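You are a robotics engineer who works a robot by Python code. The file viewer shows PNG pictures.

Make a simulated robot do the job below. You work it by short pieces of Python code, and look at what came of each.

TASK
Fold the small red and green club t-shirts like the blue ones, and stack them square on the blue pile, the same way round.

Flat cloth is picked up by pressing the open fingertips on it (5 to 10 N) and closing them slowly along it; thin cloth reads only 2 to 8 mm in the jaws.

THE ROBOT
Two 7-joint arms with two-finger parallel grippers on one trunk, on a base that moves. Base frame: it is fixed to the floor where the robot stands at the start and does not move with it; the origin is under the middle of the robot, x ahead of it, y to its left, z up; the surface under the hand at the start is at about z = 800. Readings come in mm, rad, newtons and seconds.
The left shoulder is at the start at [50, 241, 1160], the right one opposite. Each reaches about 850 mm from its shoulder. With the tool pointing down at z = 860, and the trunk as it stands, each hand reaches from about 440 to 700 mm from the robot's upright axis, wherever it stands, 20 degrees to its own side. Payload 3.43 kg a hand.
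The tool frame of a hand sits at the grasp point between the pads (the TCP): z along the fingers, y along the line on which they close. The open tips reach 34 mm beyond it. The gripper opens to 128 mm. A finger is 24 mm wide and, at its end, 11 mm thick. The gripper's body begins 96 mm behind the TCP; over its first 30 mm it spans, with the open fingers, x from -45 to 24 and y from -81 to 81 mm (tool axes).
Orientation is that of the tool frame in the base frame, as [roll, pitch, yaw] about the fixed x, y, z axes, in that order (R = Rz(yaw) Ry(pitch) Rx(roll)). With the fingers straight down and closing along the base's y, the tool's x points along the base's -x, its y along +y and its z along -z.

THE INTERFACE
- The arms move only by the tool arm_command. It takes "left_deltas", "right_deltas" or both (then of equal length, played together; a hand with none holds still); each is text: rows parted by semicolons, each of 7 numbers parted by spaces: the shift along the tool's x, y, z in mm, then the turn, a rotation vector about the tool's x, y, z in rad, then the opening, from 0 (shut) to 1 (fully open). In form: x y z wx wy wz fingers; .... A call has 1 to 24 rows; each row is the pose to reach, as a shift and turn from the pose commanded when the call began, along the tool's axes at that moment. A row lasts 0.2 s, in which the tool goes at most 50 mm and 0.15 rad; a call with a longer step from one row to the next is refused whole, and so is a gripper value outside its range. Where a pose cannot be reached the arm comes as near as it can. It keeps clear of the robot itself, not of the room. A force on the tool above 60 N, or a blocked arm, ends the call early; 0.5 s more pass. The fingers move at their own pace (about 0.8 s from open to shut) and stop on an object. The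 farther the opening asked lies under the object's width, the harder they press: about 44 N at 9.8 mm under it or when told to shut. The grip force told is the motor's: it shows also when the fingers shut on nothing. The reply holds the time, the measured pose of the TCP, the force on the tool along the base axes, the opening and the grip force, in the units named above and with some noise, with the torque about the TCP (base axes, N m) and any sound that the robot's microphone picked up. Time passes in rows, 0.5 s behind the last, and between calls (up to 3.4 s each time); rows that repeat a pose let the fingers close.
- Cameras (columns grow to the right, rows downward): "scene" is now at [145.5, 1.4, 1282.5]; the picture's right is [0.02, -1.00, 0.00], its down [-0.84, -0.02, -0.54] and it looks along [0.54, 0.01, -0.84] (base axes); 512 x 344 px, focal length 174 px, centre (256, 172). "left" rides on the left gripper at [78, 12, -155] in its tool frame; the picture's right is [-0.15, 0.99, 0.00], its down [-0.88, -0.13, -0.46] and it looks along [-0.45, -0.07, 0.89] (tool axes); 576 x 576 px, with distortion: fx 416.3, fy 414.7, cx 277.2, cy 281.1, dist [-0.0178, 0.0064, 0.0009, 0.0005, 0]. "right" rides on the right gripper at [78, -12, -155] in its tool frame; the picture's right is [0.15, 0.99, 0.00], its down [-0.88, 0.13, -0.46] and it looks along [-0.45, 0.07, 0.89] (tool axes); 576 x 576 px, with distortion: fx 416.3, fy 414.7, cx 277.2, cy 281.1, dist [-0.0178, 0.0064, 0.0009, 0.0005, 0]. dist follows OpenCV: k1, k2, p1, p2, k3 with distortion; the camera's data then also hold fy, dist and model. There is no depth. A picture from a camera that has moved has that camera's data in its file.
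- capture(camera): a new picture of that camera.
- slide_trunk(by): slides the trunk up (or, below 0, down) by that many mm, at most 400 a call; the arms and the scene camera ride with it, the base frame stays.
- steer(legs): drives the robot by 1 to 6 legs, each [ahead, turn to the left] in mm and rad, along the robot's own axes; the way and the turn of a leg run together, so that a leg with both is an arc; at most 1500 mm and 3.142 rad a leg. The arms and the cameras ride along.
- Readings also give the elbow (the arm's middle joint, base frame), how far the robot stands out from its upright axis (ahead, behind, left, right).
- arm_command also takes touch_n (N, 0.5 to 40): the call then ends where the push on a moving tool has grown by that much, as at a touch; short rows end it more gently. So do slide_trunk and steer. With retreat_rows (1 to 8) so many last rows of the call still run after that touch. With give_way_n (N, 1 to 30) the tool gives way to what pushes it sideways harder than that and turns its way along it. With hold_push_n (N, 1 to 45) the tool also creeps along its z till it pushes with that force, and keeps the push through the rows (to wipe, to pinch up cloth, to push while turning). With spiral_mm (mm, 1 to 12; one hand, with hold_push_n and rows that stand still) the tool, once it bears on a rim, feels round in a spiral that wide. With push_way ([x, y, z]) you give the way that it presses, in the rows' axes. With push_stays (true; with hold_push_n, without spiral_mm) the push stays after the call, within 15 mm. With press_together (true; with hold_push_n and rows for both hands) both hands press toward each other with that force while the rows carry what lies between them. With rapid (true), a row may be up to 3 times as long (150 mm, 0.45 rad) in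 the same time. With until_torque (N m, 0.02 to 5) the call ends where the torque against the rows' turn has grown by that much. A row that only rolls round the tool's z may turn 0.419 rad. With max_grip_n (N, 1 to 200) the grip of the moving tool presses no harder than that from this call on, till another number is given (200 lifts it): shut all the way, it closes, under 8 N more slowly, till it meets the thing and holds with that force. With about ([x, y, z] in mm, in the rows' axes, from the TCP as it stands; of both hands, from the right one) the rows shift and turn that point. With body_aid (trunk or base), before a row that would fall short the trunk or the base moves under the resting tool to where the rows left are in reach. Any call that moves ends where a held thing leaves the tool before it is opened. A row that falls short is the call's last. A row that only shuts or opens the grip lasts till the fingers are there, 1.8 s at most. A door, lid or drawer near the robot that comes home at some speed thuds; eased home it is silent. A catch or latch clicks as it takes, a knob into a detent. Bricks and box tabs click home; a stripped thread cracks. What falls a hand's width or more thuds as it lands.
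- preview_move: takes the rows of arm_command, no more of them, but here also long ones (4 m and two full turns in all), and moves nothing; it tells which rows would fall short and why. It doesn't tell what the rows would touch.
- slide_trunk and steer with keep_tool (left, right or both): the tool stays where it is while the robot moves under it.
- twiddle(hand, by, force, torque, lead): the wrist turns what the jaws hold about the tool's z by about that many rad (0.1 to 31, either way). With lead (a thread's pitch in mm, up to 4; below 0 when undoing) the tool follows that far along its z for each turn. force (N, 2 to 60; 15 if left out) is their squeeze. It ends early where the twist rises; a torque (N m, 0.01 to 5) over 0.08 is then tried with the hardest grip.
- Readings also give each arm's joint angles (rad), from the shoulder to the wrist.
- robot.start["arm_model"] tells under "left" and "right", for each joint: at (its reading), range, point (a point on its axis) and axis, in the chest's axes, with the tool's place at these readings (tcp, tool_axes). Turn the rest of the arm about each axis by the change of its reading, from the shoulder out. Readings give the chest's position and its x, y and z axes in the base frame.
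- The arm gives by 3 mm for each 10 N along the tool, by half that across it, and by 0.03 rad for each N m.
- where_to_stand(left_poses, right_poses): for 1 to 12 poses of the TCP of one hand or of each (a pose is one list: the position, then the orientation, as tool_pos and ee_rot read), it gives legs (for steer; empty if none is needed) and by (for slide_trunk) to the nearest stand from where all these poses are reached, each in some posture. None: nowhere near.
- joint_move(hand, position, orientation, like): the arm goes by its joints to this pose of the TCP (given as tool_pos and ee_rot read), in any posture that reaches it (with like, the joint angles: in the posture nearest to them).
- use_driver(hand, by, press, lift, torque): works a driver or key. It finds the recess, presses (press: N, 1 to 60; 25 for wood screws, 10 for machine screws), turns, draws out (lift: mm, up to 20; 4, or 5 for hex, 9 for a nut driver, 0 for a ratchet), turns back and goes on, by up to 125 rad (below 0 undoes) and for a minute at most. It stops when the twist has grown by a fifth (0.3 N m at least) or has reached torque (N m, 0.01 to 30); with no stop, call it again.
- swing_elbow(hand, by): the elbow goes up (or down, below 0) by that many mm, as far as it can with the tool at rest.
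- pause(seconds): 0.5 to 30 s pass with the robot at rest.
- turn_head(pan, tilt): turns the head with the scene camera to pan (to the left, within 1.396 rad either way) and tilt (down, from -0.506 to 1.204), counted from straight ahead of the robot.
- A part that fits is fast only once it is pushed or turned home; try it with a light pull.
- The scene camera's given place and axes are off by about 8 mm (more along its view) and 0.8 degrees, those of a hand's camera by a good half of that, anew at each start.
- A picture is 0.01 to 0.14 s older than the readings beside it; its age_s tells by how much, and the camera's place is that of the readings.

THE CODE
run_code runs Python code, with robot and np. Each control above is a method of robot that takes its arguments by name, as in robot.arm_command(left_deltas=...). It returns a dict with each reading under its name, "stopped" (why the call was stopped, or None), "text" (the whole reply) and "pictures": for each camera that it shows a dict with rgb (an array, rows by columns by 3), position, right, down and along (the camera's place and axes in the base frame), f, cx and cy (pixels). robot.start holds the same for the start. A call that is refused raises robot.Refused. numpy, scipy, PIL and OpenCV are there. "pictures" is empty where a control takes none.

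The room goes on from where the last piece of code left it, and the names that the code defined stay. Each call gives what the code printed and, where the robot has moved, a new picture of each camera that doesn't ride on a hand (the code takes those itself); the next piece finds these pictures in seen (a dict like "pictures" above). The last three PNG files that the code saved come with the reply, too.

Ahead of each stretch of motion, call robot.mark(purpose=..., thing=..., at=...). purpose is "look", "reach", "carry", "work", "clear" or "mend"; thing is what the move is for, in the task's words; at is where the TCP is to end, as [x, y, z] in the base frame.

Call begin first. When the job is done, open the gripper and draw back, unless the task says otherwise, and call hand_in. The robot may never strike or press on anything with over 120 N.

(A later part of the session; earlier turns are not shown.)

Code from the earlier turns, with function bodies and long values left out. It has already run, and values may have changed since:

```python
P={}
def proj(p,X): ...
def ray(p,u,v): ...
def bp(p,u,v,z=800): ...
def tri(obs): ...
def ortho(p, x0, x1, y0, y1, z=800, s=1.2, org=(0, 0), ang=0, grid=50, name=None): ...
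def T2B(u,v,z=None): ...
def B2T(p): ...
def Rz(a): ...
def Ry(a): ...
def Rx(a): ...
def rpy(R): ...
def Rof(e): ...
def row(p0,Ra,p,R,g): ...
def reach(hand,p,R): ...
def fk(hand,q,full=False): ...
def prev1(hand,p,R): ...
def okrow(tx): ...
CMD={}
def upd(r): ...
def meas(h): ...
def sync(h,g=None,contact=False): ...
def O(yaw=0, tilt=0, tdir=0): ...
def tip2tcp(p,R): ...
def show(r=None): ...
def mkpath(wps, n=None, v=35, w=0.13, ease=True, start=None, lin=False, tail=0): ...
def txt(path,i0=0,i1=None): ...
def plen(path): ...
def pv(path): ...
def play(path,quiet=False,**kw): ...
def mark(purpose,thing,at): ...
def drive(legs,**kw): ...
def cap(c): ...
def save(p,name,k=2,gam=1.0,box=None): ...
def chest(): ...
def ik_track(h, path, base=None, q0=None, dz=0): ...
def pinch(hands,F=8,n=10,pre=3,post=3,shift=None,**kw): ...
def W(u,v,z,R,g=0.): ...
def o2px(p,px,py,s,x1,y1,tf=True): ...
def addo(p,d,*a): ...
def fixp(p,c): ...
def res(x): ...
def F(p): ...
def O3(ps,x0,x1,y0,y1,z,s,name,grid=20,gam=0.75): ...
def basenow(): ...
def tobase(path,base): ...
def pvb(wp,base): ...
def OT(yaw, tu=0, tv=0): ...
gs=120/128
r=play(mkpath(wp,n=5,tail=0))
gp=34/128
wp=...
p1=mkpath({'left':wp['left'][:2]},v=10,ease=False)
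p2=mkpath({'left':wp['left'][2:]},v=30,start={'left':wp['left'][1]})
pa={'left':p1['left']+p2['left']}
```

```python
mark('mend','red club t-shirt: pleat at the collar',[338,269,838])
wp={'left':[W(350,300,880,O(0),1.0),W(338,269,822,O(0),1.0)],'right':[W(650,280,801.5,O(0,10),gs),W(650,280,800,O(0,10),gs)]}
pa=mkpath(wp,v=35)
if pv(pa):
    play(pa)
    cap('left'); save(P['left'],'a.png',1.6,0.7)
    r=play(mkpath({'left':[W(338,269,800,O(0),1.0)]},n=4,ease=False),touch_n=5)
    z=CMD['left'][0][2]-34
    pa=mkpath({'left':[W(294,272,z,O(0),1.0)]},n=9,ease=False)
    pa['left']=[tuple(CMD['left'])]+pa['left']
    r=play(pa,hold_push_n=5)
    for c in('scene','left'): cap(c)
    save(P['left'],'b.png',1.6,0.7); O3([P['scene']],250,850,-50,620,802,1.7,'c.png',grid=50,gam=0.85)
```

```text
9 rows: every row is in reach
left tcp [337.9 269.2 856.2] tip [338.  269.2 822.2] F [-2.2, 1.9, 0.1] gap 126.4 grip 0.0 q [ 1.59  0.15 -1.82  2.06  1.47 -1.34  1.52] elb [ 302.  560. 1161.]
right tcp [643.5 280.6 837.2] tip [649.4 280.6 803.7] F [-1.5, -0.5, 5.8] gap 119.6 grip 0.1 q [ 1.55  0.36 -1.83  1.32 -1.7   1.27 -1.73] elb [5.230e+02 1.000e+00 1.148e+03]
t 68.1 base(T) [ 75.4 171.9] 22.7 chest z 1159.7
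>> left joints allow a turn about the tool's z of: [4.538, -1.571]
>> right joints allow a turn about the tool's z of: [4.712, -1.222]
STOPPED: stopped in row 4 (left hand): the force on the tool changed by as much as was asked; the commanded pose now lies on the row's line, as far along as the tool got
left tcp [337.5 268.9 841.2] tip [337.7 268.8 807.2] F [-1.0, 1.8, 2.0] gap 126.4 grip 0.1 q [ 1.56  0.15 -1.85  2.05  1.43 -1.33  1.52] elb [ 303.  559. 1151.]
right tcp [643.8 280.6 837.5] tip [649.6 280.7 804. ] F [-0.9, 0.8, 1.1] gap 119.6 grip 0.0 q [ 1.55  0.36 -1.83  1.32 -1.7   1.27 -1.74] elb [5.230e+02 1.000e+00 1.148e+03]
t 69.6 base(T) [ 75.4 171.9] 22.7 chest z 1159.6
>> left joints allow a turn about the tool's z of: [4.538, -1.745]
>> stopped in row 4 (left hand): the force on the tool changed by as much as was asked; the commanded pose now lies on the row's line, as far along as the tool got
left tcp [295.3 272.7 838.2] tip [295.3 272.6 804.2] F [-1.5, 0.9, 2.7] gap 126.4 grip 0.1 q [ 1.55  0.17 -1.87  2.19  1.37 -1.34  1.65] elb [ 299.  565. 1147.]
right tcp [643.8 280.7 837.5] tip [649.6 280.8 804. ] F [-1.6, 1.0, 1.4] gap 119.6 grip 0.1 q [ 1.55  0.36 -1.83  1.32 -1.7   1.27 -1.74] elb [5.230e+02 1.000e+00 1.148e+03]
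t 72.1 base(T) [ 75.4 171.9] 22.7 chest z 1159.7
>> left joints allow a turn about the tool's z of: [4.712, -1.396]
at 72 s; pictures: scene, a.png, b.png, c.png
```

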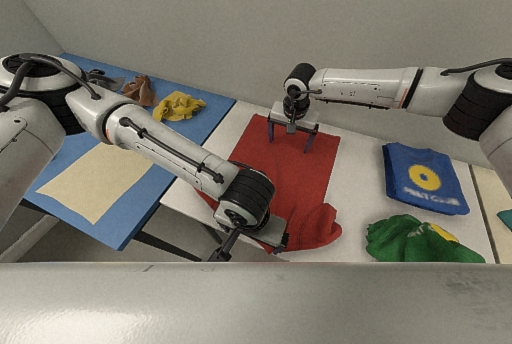

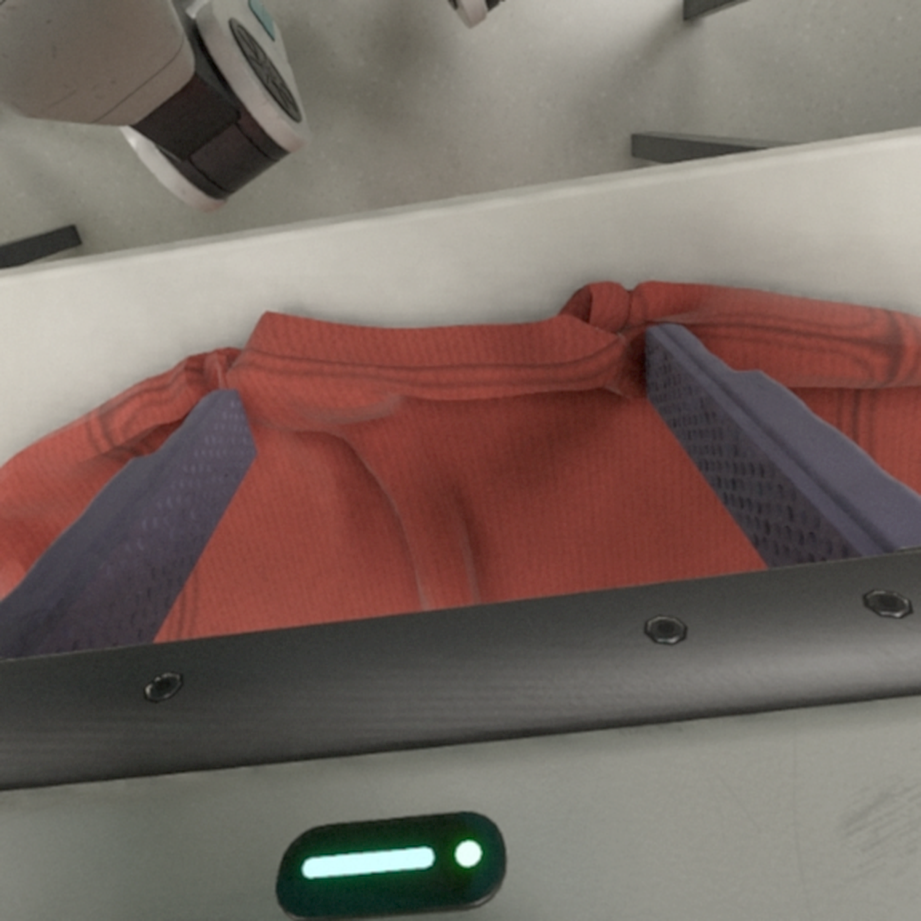

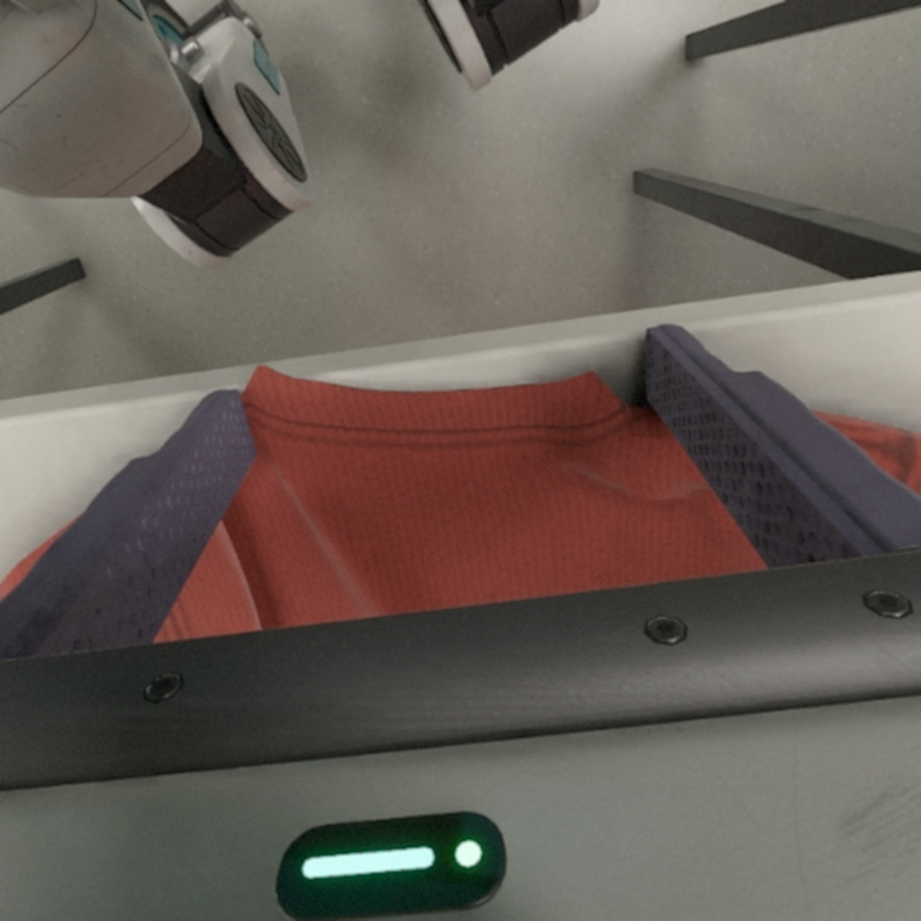

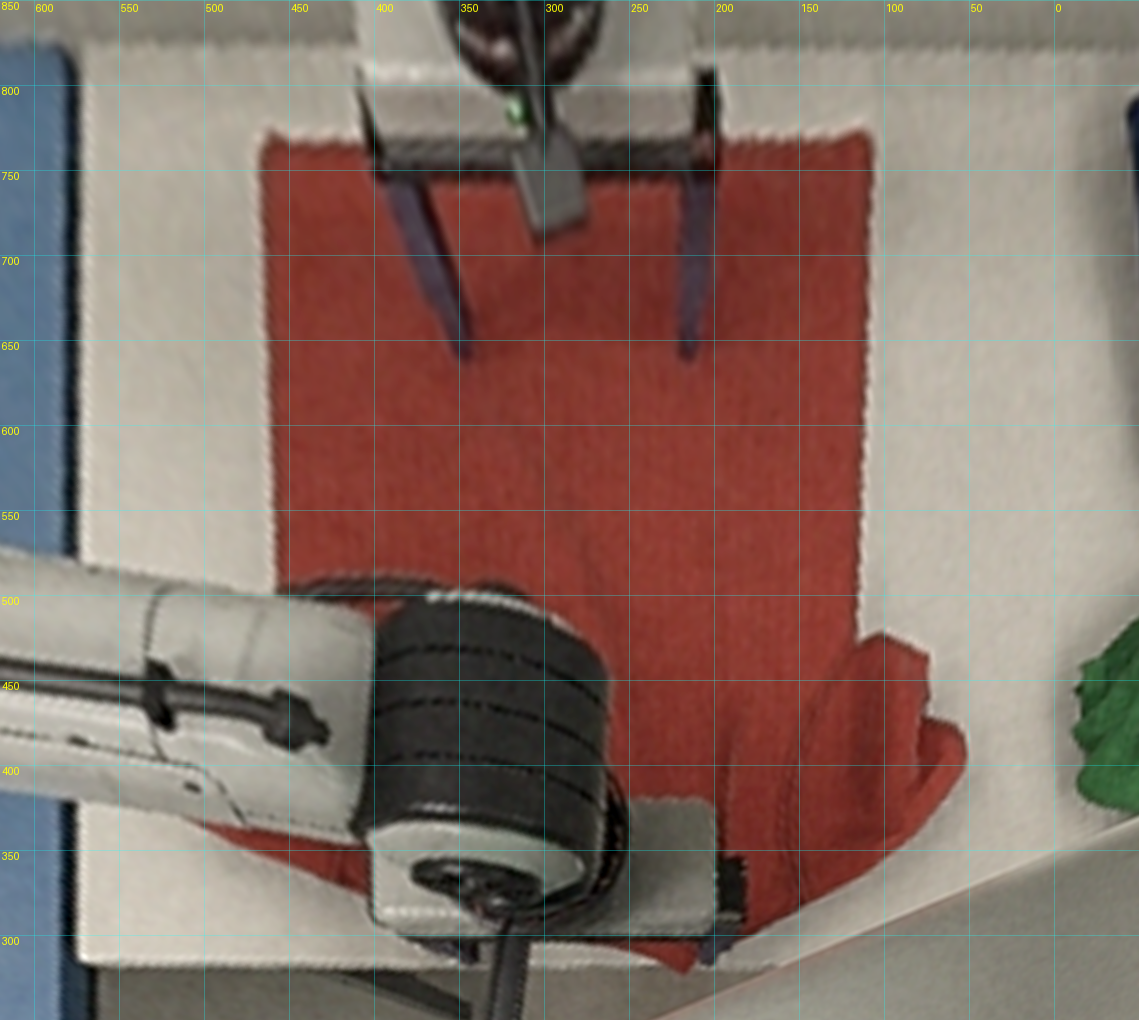

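```python
sync('right',contact=True); sync('left',contact=True)
mark('reach','red club t-shirt, sleeves',[400,440,1000])
wp={'left':[W(296,273,835,O(0),1.0),W(340,350,930,O(0),0.9),W(385,430,965,O(0),0.9)],'right':[W(649,280,835,O(0,10),gs),W(540,200,930,O(0,5),0.9),W(420,125,965,O(0),0.9)]}
pa=mkpath(wp,v=38)
if pv(pa):
    play(pa)
    for c in('scene','left','right'): cap(c)
    O3([P['scene']],250,850,-50,620,802,1.7,'a.png',grid=50,gam=0.85)
    O3([P['left']],260,560,240,590,803,3.2,'b.png',grid=20,gam=0.7);O3([P['right']],260,560,-20,330,803,3.2,'c.png',grid=20,gam=0.6)
```

```text
11 rows: every row is in reach
left tcp [385.2 429.3 999.3] tip [385.  429.5 965.3] F [-2.8, -0.1, 1.8] gap 115.4 grip 0.2 q [ 1.8   0.62 -1.58  1.98  1.79 -1.62  0.97] elb [ 202.  664. 1219.]
right tcp [419.5 124.5 998.3] tip [419.6 124.5 964.3] F [0.5, 1.3, -0.3] gap 116.6 grip 0.0 q [ 1.92  0.91 -1.62  2.37 -1.27  1.57 -1.29] elb [ 484. -168. 1228.]
t 75.3 base(T) [ 75.4 171.9] 22.7 chest z 1159.6
>> left joints allow a turn about the tool's z of: [4.014, -2.094]
>> right joints allow a turn about the tool's z of: [4.363, -1.745]
at 75 s; pictures: scene, a.png, b.png, c.png
```

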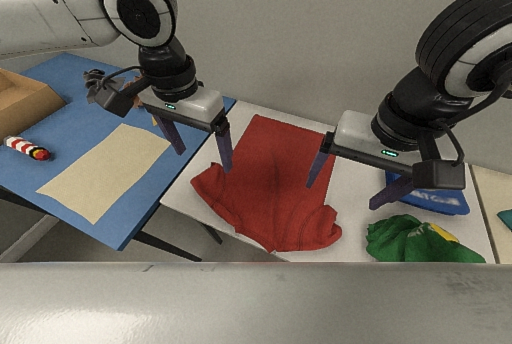

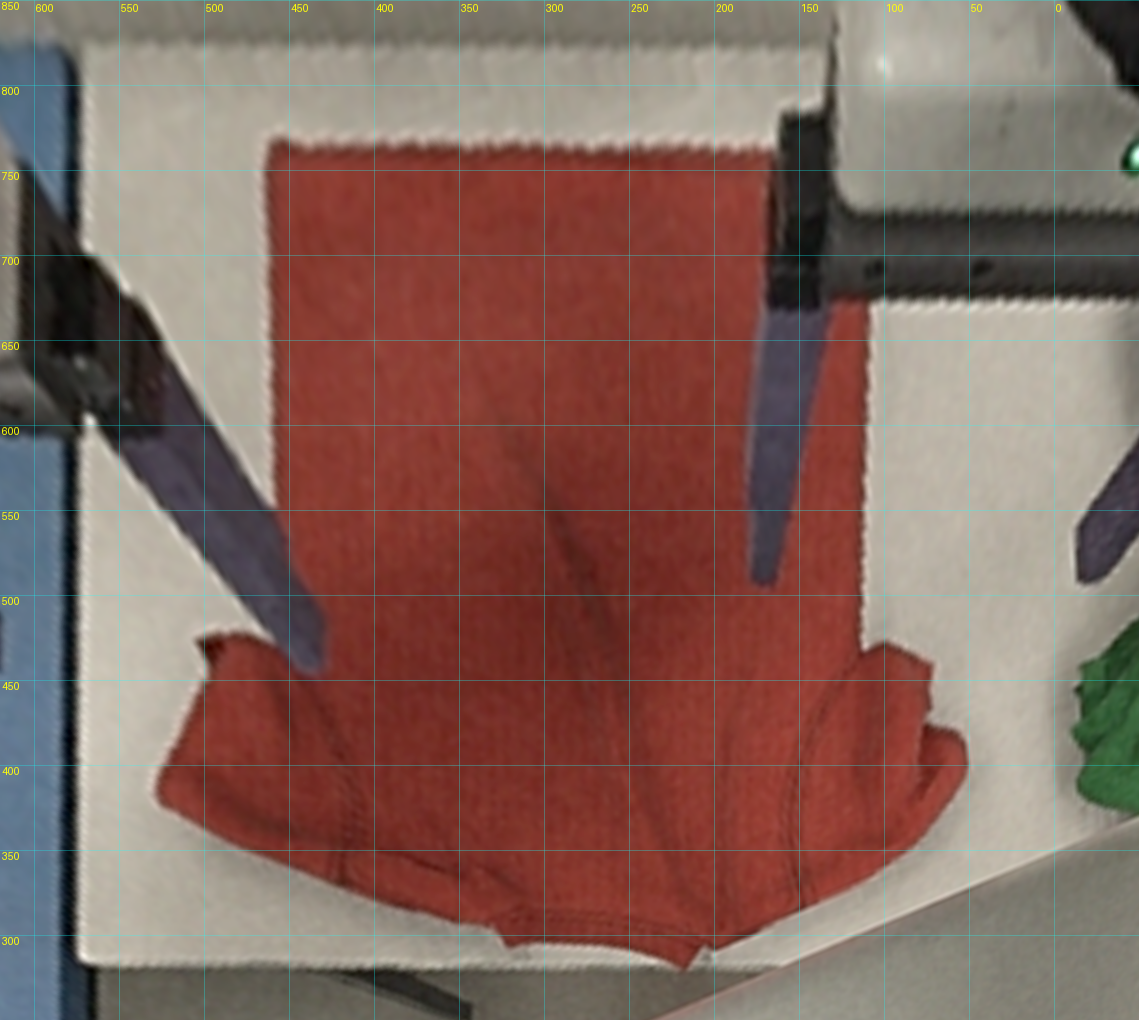

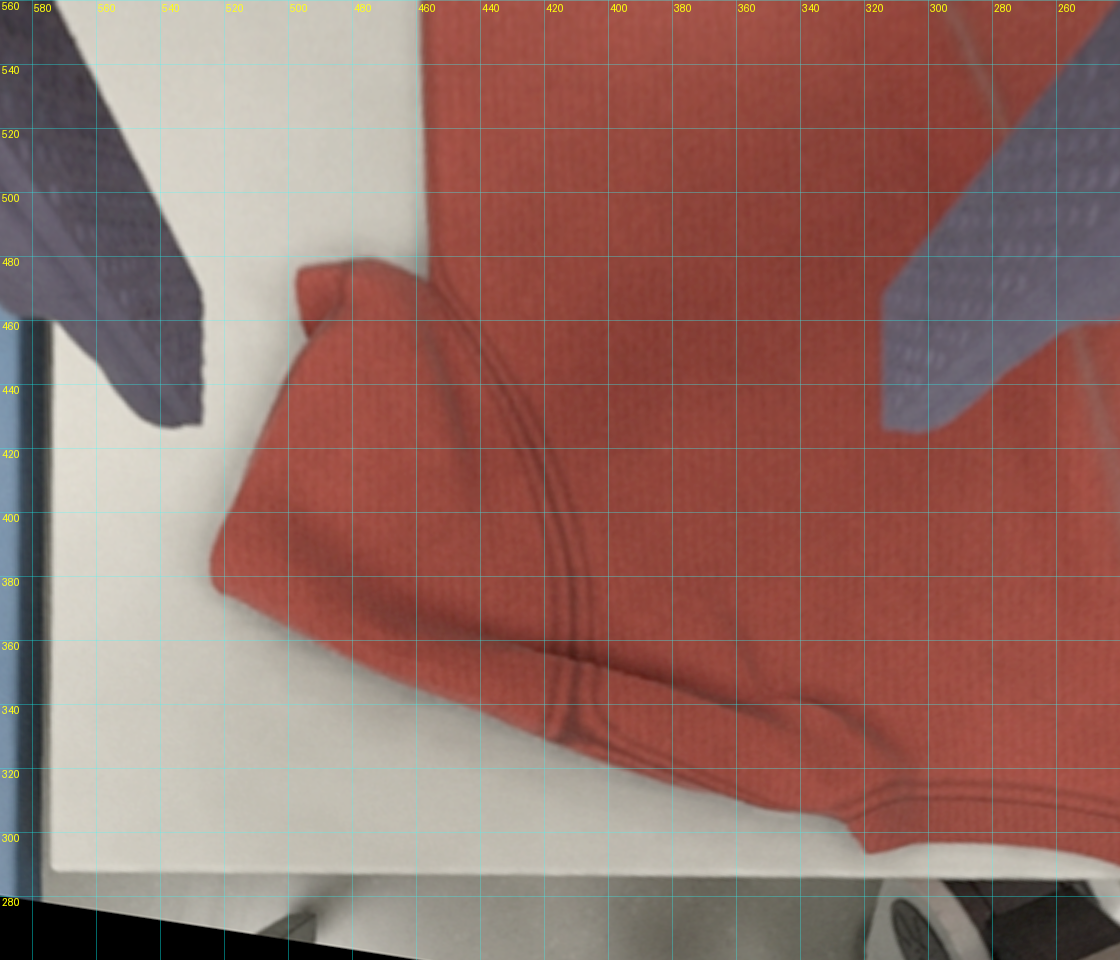

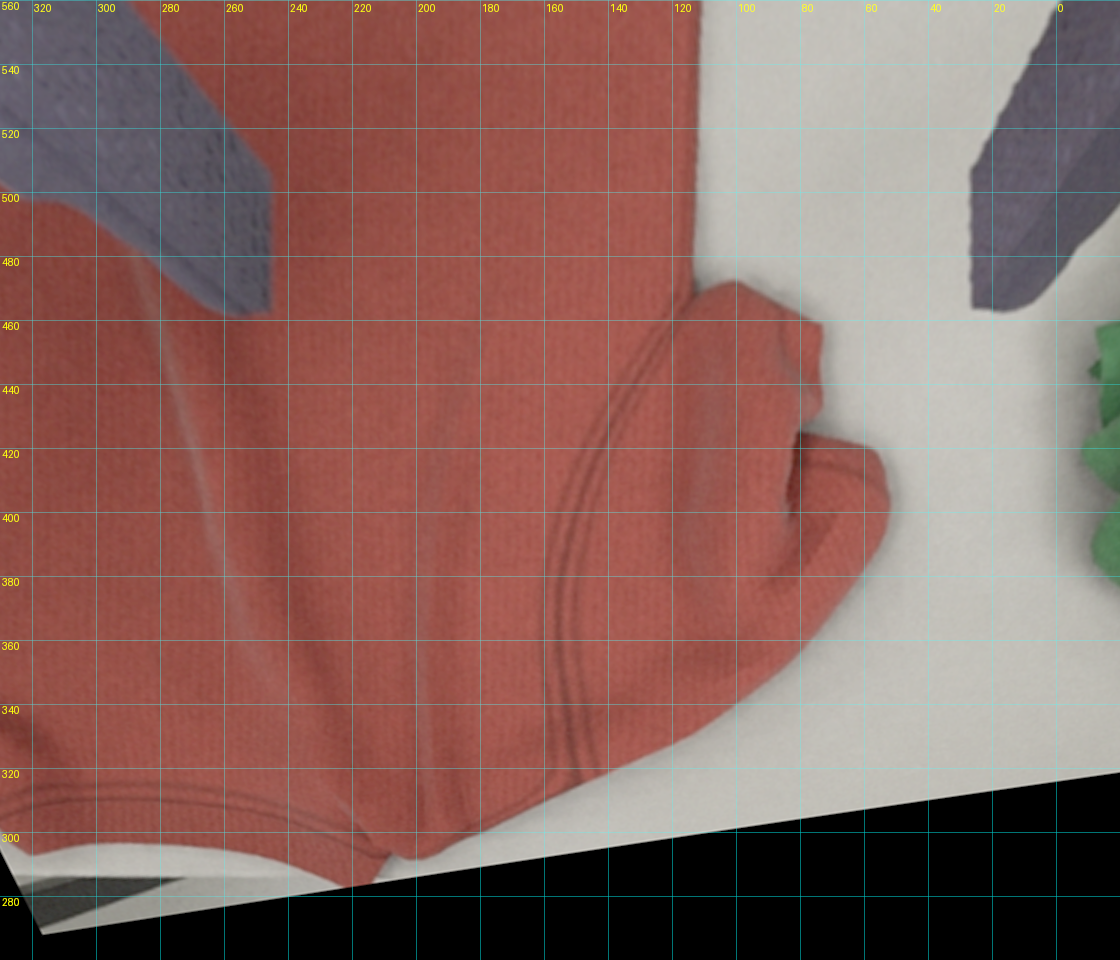

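```python
mark('mend','red club t-shirt: smooth the chest',[395,488,838])
wp={'left':[W(392,480,870,O(0),0.4),W(395,488,826,O(0),gp)],'right':[W(388,122,870,O(0),0.4),W(380,120,826,O(0),gp)]}
pa=mkpath(wp,v=38)
if pv(pa):
    play(pa,quiet=True)
    r=play(mkpath({'left':[W(395,488,801,O(0),gp)],'right':[W(380,120,801,O(0),gp)]},n=4,ease=False),touch_n=5)
    zl=CMD['left'][0][2]-34; zr=CMD['right'][0][2]-34
    pa=mkpath({'left':[W(390,513,zl,O(0),gp)],'right':[W(381,99,zr,O(0),gp)]},n=7,ease=False)
    pa={h:[tuple(CMD[h])]*2+pa[h] for h in pa}
    r=play(pa,hold_push_n=6)
    for c in('scene','left','right'): cap(c)
    save(P['left'],'a.png',1.6,0.7); save(P['right'],'b.png',1.6,0.65); O3([P['scene']],250,850,-50,620,802,1.7,'c.png',grid=50,gam=0.85)
```

```text
7 rows: every row is in reach
STOPPED: stopped in row 4 (right hand): the force on the tool changed by as much as was asked; the commanded pose now lies on the row's line, as far along as the tool got
left tcp [394.4 487.6 838.5] tip [394.5 487.8 804.5] F [-4.1, 2.7, 5.0] gap 33.8 grip 0.1 q [ 1.51  0.73 -1.78  1.92  1.44 -1.36  0.81] elb [ 178.  685. 1141.]
right tcp [380.1 120.1 836.8] tip [380.1 120.  802.8] F [0.1, -0.3, 1.3] gap 34.0 grip 0.0 q [ 1.54  0.83 -1.94  2.46 -1.9   1.35 -1.07] elb [ 503. -143. 1147.]
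t 79.1 base(T) [ 75.4 171.9] 22.7 chest z 1160.5
>> left joints allow a turn about the tool's z of: [3.665, -2.269]
>> right joints allow a turn about the tool's z of: [4.189, -2.094]
>> stopped in row 4 (right hand): the force on the tool changed by as much as was asked; the commanded pose now lies on the row's line, as far along as the tool got
left tcp [389.4 512.2 838.2] tip [389.3 512.2 804.2] F [-3.8, -2.4, 4.9] gap 33.6 grip 0.0 q [ 1.5   0.79 -1.77  1.91  1.45 -1.35  0.73] elb [ 161.  694. 1141.]
right tcp [380.5 100.  836.4] tip [380.6 100.2 802.4] F [-0.3, 2.2, 4.8] gap 34.0 grip 0.2 q [ 1.54  0.92 -1.97  2.51 -1.93  1.34 -1.11] elb [ 492. -170. 1147.]
t 81.3 base(T) [ 75.4 171.9] 22.7 chest z 1160.5
>> left joints allow a turn about the tool's z of: [3.665, -2.269]
>> right joints allow a turn about the tool's z of: [4.189, -2.094]
at 82 s; pictures: scene, a.png, b.png, c.png
```

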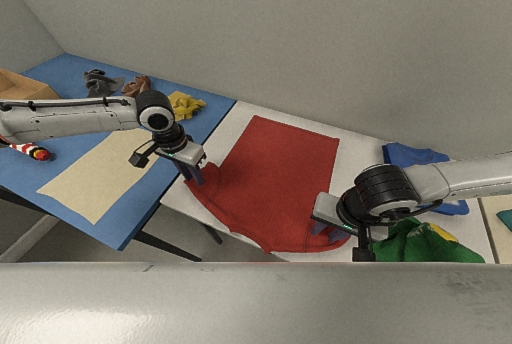

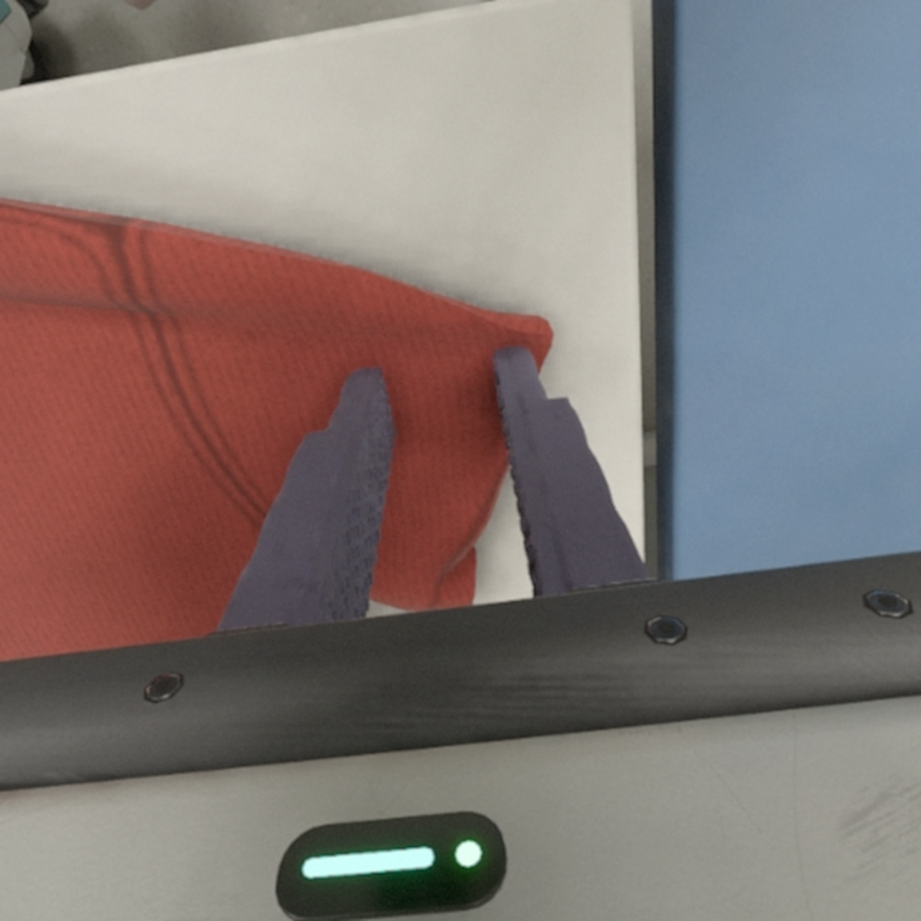

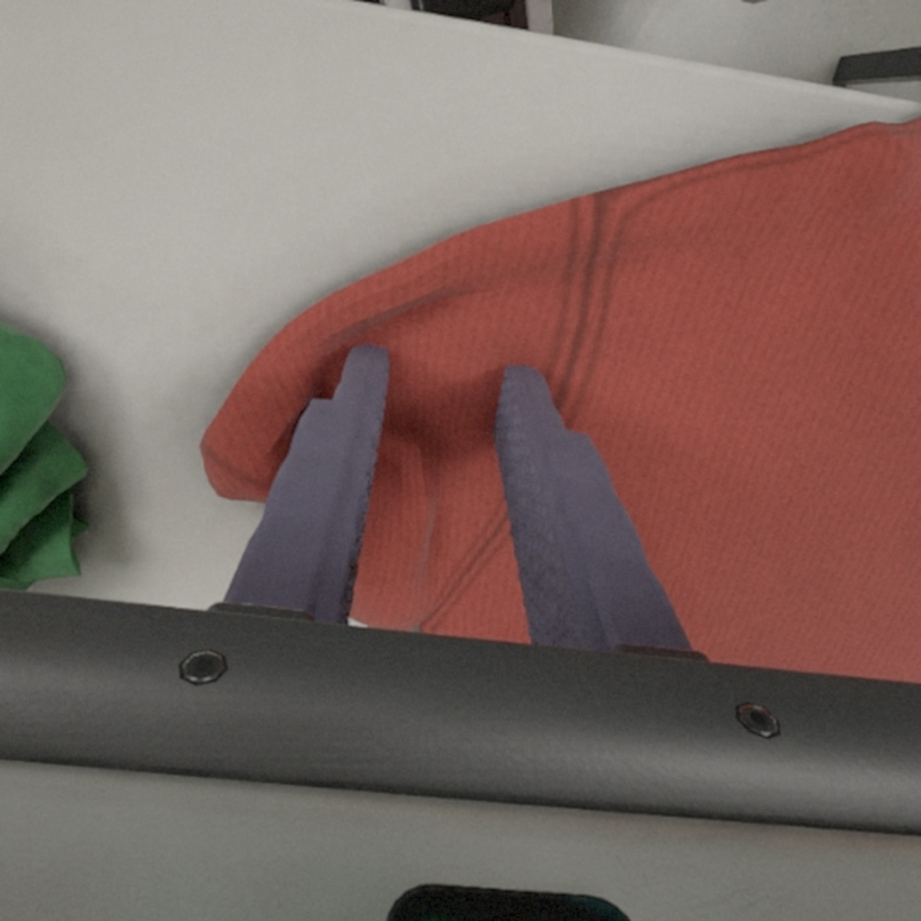

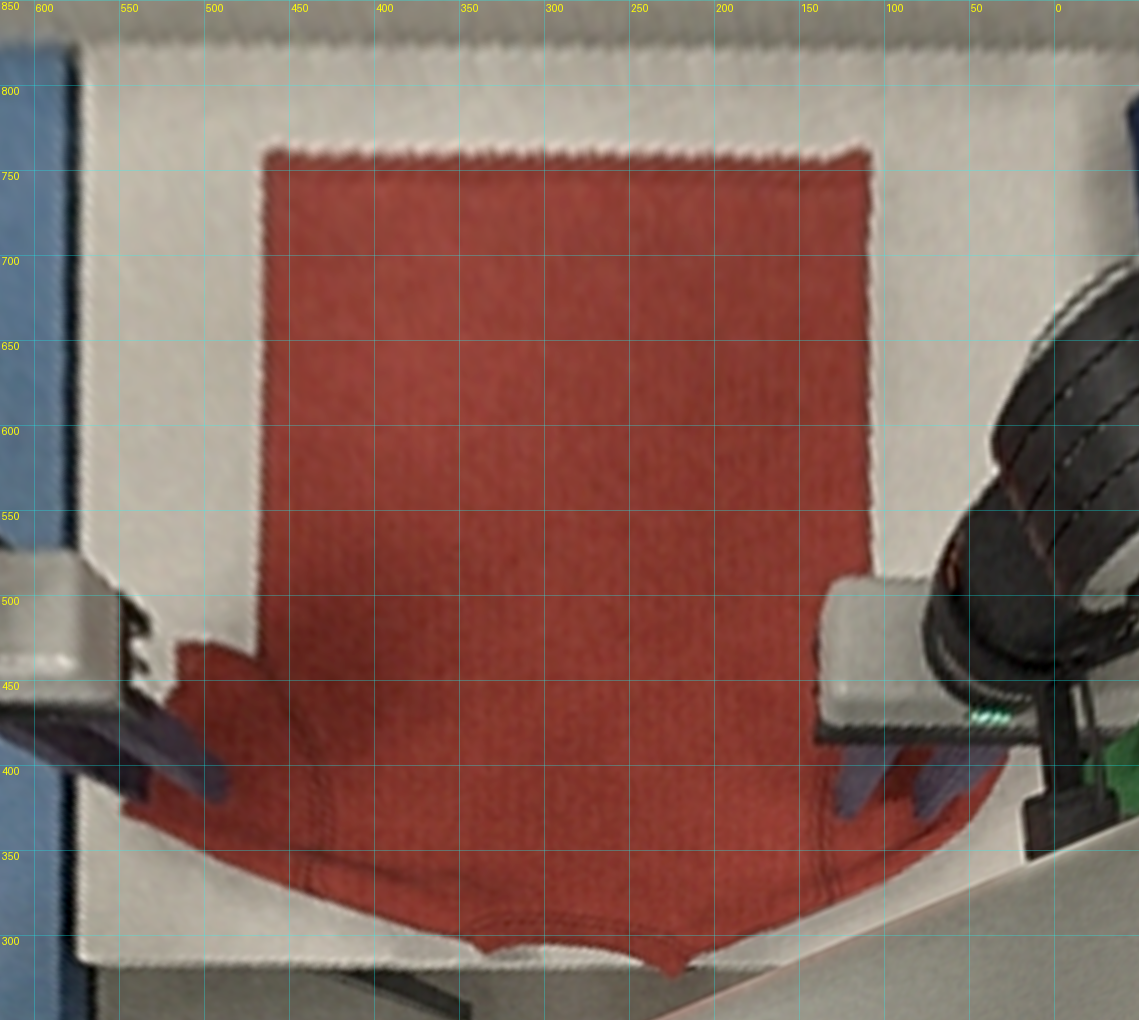

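```python
RF=O(15,35,15)
mark('reach','red club t-shirt, left sleeve and hem corner',tip2tcp([742,442,828],RF))
pr=mkpath({'right':[W(381,100,835,O(0),gp),W(520,190,900,O(6,14,15),gp),W(700,390,875,O(14,32,15),gp),W(740,441,830,RF,gp)]},v=38)['right']
p,R,g=CMD['left']; p=p-[0,0,0.8]
gl=[34,34,29,24,19,14,0]; pl=[(p+np.array([0,-(34-max(a,4))/2,0]),R,a/128) for a in gl]
pl+=[pl[-1]]*(len(pr)-len(pl))
pa={'left':pl,'right':pr}
if pv(pa):
    play(pa)
    for c in('scene','left','right'): cap(c)
    save(P['left'],'a.png',1.6,0.7); save(P['right'],'b.png',1.6,0.65); O3([P['right']],660,820,360,520,802,5,'c.png',grid=20,gam=0.7)
```

```text
17 rows: right hand would fall short: row 2, 3 (row 2: joint 4 at its end (1 is at the shoulder); short by 24.0 mm and 0.0 rad; another posture of the arm reaches the last pose; with body_aid the robot looks for a place from which the rows are in reach)
at 82 s; pictures: scene
```

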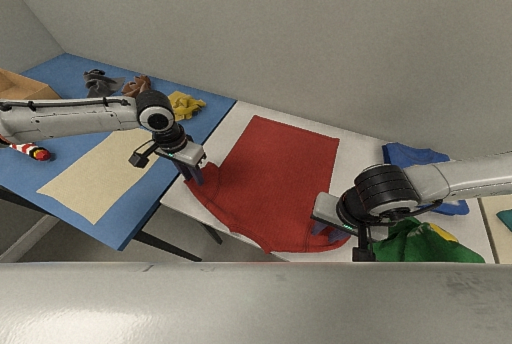

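```python
pr=mkpath({'right':[W(383,102,830,O(0,-6),gp),W(520,190,895,O(6,8,15),gp),W(700,390,875,O(14,32,15),gp),W(740,441,830,RF,gp)]},v=38)['right']
pl=[(p+np.array([0,-(34-max(a,4))/2,0]),R,a/128) for a in gl]
pl+=[pl[-1]]*(len(pr)-len(pl))
pa={'left':pl,'right':pr}
if pv(pa):
    play(pa)
    for c in('scene','left','right'): cap(c)
    save(P['left'],'a.png',1.6,0.7); save(P['right'],'b.png',1.6,0.65); O3([P['right']],660,820,360,520,802,5,'c.png',grid=20,gam=0.7)
```

```text
17 rows: every row is in reach
left tcp [390.2 498.6 838.1] tip [390.  498.8 804.1] F [-2.9, 1.1, 8.1] gap 2.4 grip 43.3 q [ 1.5   0.76 -1.77  1.92  1.44 -1.36  0.78] elb [ 170.  689. 1140.]
right tcp [721.4 434.5 855.7] tip [740.2 439.4 827.8] F [-1.1, 0.5, -0.9] gap 34.0 grip 0.1 q [ 1.47 -0.1  -1.87  0.74 -2.01  1.02 -1.93] elb [ 476.  133. 1125.]
t 85.4 base(T) [ 75.4 171.9] 22.7 chest z 1160.5
>> left joints allow a turn about the tool's z of: [3.665, -2.269]
>> right joints allow a turn about the tool's z of: [5.236, -1.047]
at 85 s; pictures: scene, a.png, b.png, c.png
```

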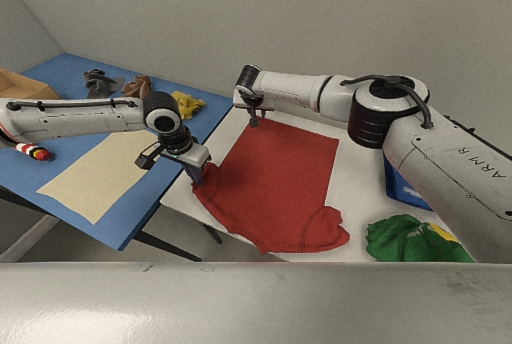

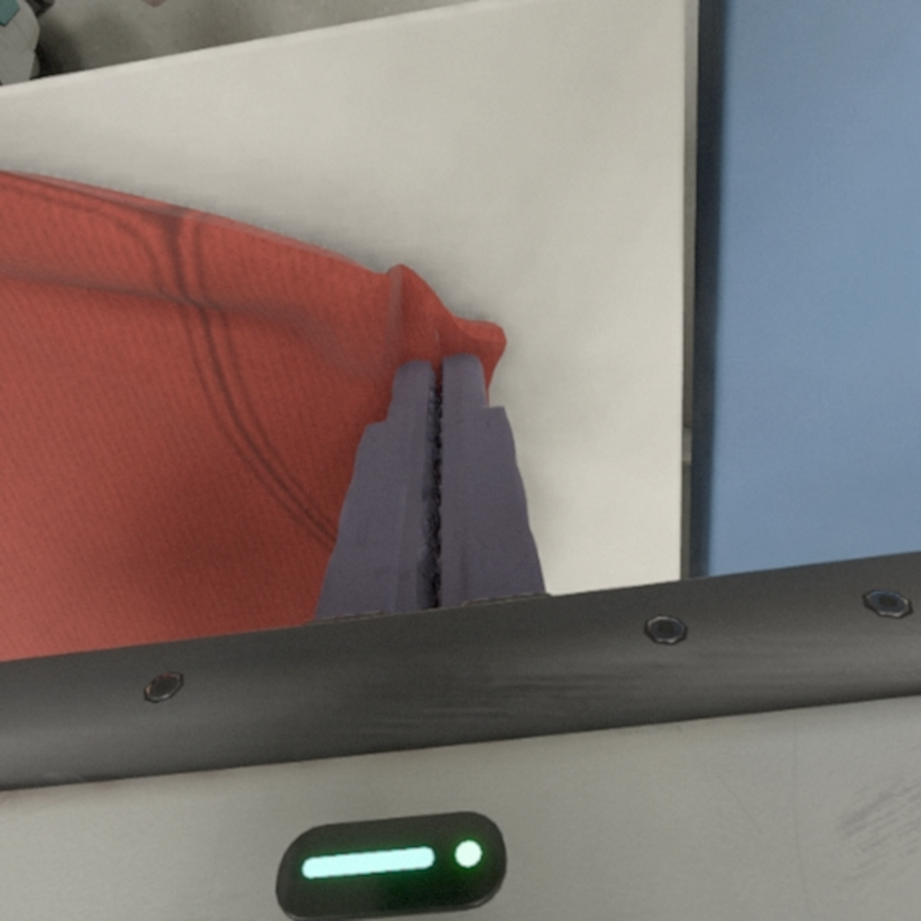

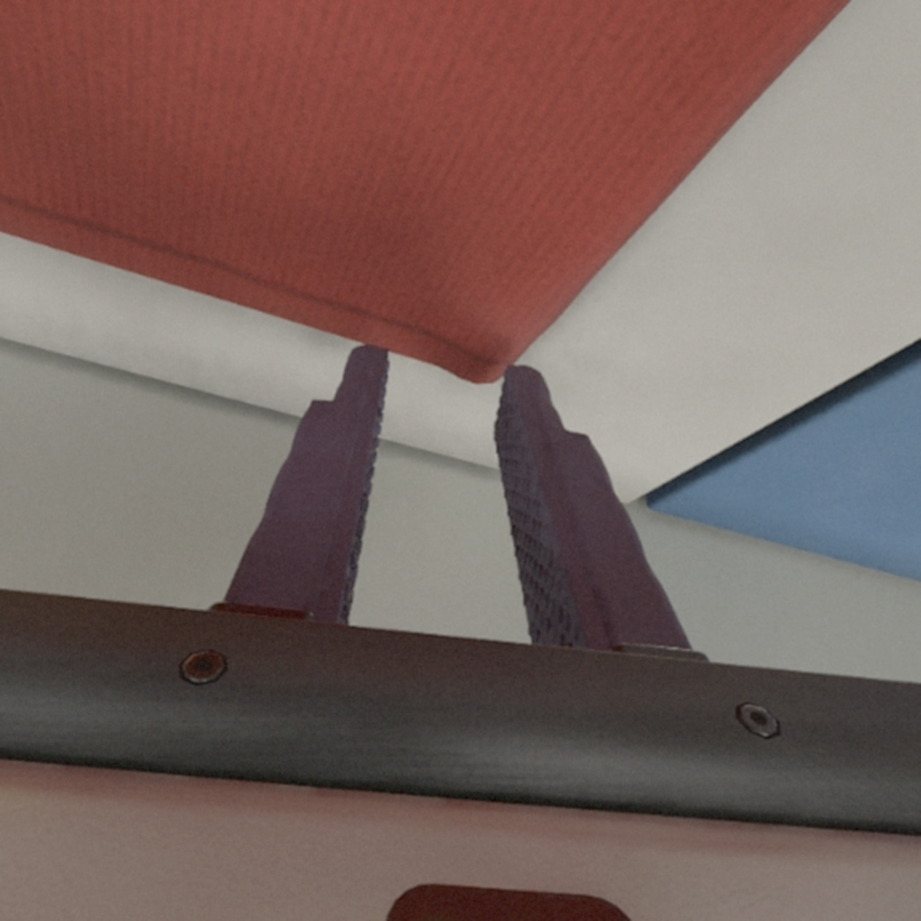

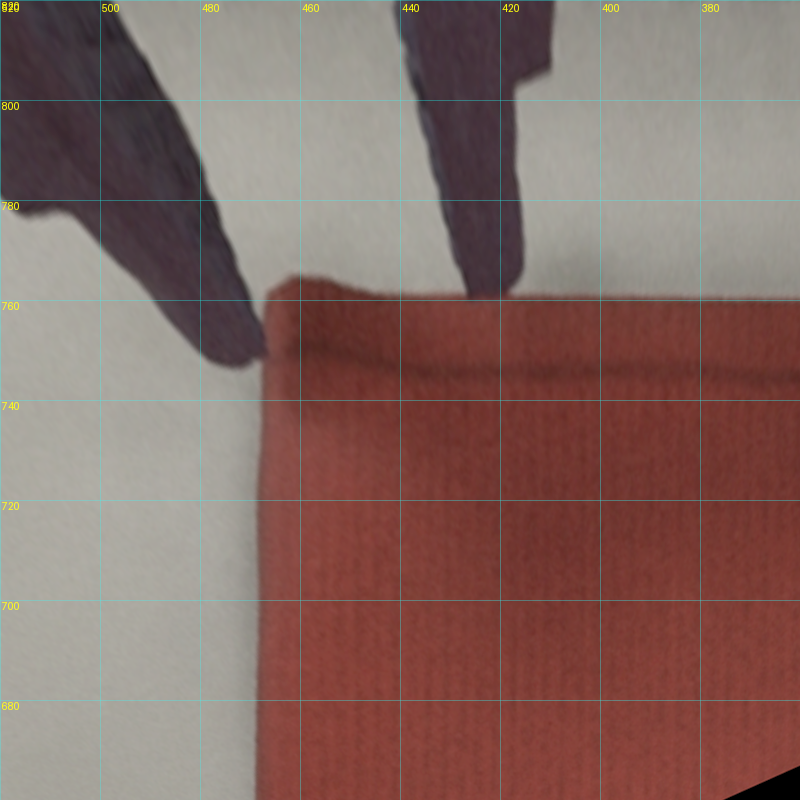

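```python
def touch(tips,n=4,tn=5):
    wp={h:[W(*tips[h],CMD[h][1],CMD[h][2])] for h in tips}
    r=play(mkpath(wp,n=n,ease=False),touch_n=tn,quiet=True)
    for h in CMD:
        if h not in tips and r['stopped']: sync(h,contact=True)
    show(); return r
def pinch2(inner,Fz=7,pre=3):
    # inner: {hand: direction (table frame) toward the finger that shall stay put, or None}
    path={}
    for h,d in inner.items():
        p,R,g=CMD[h]; g_=g*128; y=R[:,1]; sgn=0 if d is None else np.sign(y[:2]@np.array(d[:2],float))
        gl=[g_]*pre+list(np.linspace(g_,14,5)[1:])+[0]*4
        path[h]=[(p+sgn*y*(g_-max(a,4))/2+(R[:,0]*0.02*i),R,a/128) for i,a in enumerate(gl)]
    R=CMD[list(inner)[0]][1]
    return play(path,hold_push_n=Fz,push_way=[float(a) for a in R.T@np.array([0,0,-1.])])
r=touch({'right':(741,442,803)})
if r['stopped']:
    r=pinch2({'right':(0,-1)})
    for c in('scene','right'): cap(c)
    save(P['right'],'b.png',1.6,0.65)
```

```text
left tcp [390.2 498.3 838.8] tip [390.1 498.5 804.8] F [-1.9, 2.2, 3.0] gap 2.4 grip 44.2 q [ 1.5   0.76 -1.77  1.92  1.44 -1.37  0.78] elb [ 170.  690. 1140.]
right tcp [722.6 435.  836.4] tip [741.4 439.9 808.5] F [0.0, -0.3, 2.5] gap 34.0 grip 0.1 q [ 1.43 -0.12 -1.88  0.69 -2.02  0.98 -1.94] elb [ 471.  139. 1113.]
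t 87.1 base(T) [ 75.4 171.9] 22.7 chest z 1160.4
left tcp [389.7 498.4 838.8] tip [389.6 498.6 804.8] F [-1.8, 1.7, 2.7] gap 2.4 grip 44.4 q [ 1.5   0.76 -1.77  1.92  1.44 -1.37  0.78] elb [ 170.  690. 1140.]
right tcp [726.1 422.3 836.1] tip [745.  427.5 808.3] F [-0.3, 4.0, 5.9] gap 3.2 grip 43.9 q [ 1.44 -0.06 -1.89  0.77 -2.04  0.98 -1.9 ] elb [ 482.  123. 1116.]
t 89.4 base(T) [ 75.4 171.9] 22.7 chest z 1160.4
>> right joints allow a turn about the tool's z of: [5.236, -1.047]
at 89 s; pictures: scene, b.png
```

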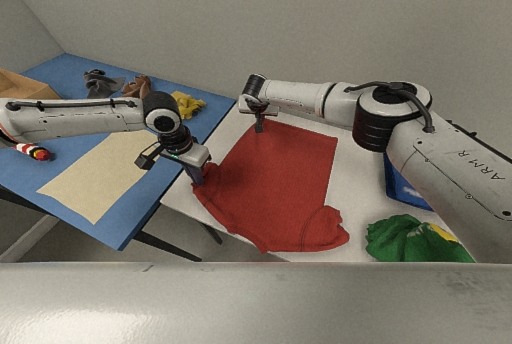

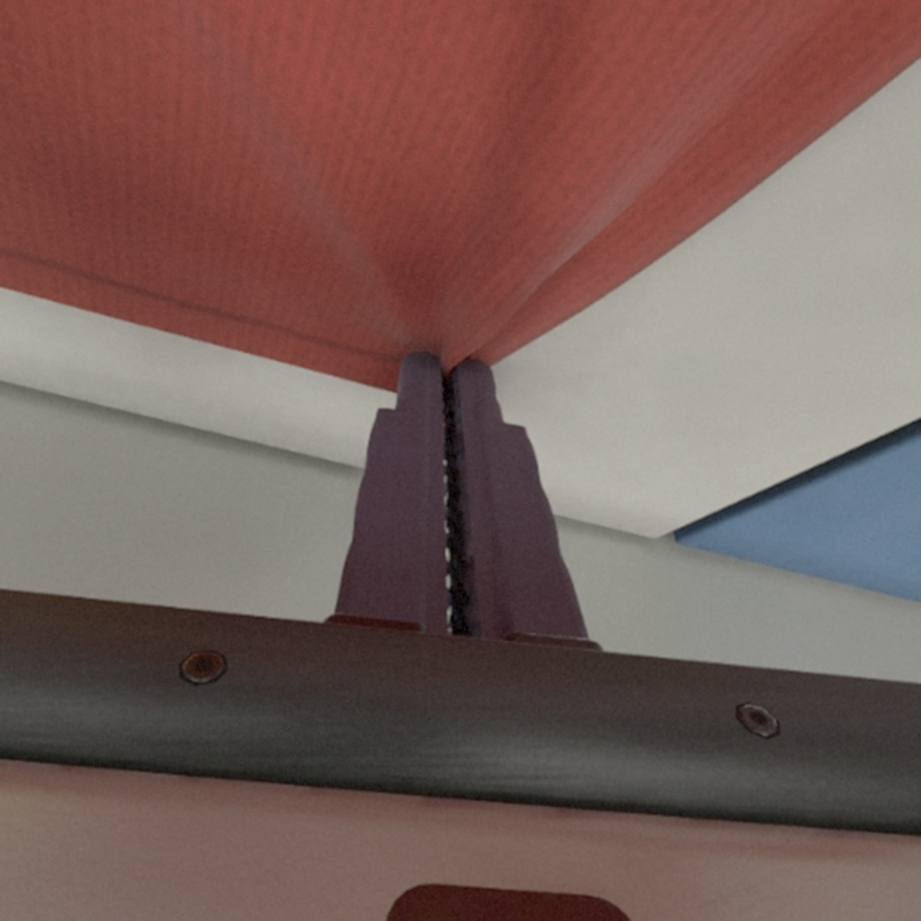

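```python
def foldwp(h,vend,zend,H,Rfun,du=0,n=6):
    p,R,g=CMD[h]; t=p+34*R[:,2]; out=[]
    for i in range(1,n+1):
        th=np.pi*i/n; f=(1-np.cos(th))/2
        out.append(W(t[0]+du*f,t[1]+(vend-t[1])*f,t[2]+(zend-t[2])*f+H*np.sin(th),Rfun(i/n)))
    return out
for tv in(10,0,-10,-18):
    wp={'left':foldwp('left',277,815,88,lambda f:OT(0,0,tv*f),du=0),'right':foldwp('right',346,820,36,lambda f:Rx(35*f)@RF,du=0)}
    pa=mkpath(wp,n=18)
    if pv(pa): break
else: pa=None
if pa:
    mark('work','red club t-shirt: fold the left side',wp['left'][-1][0])
    play(pa)
    for c in('scene','left','right'): cap(c)
    save(P['left'],'a.png',1.6,0.7); save(P['right'],'b.png',1.6,0.65); O3([P['scene']],250,850,-50,620,805,1.7,'c.png',grid=50,gam=0.85)
```

```text
18 rows: every row is in reach
left tcp [390.4 271.9 848.7] tip [390.4 277.7 815.2] F [-3.6, 1.4, 0.4] gap 2.4 grip 44.1 q [ 1.56  0.   -1.81  1.79  1.48 -1.51  1.4 ] elb [ 321.  516. 1151.]
right tcp [725.4 324.4 836.9] tip [744.2 344.3 816.7] F [-0.4, 1.7, 0.6] gap 2.8 grip 44.1 q [ 1.3   0.61 -1.76  1.5  -2.69  0.54 -1.22] elb [ 512.  -81. 1085.]
t 93.5 base(T) [ 75.4 171.9] 22.7 chest z 1159.5
>> left joints allow a turn about the tool's z of: [4.363, -1.571]
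>> right joints allow a turn about the tool's z of: [5.76, -2.269]
at 93 s; pictures: scene, a.png, b.png, c.png
```

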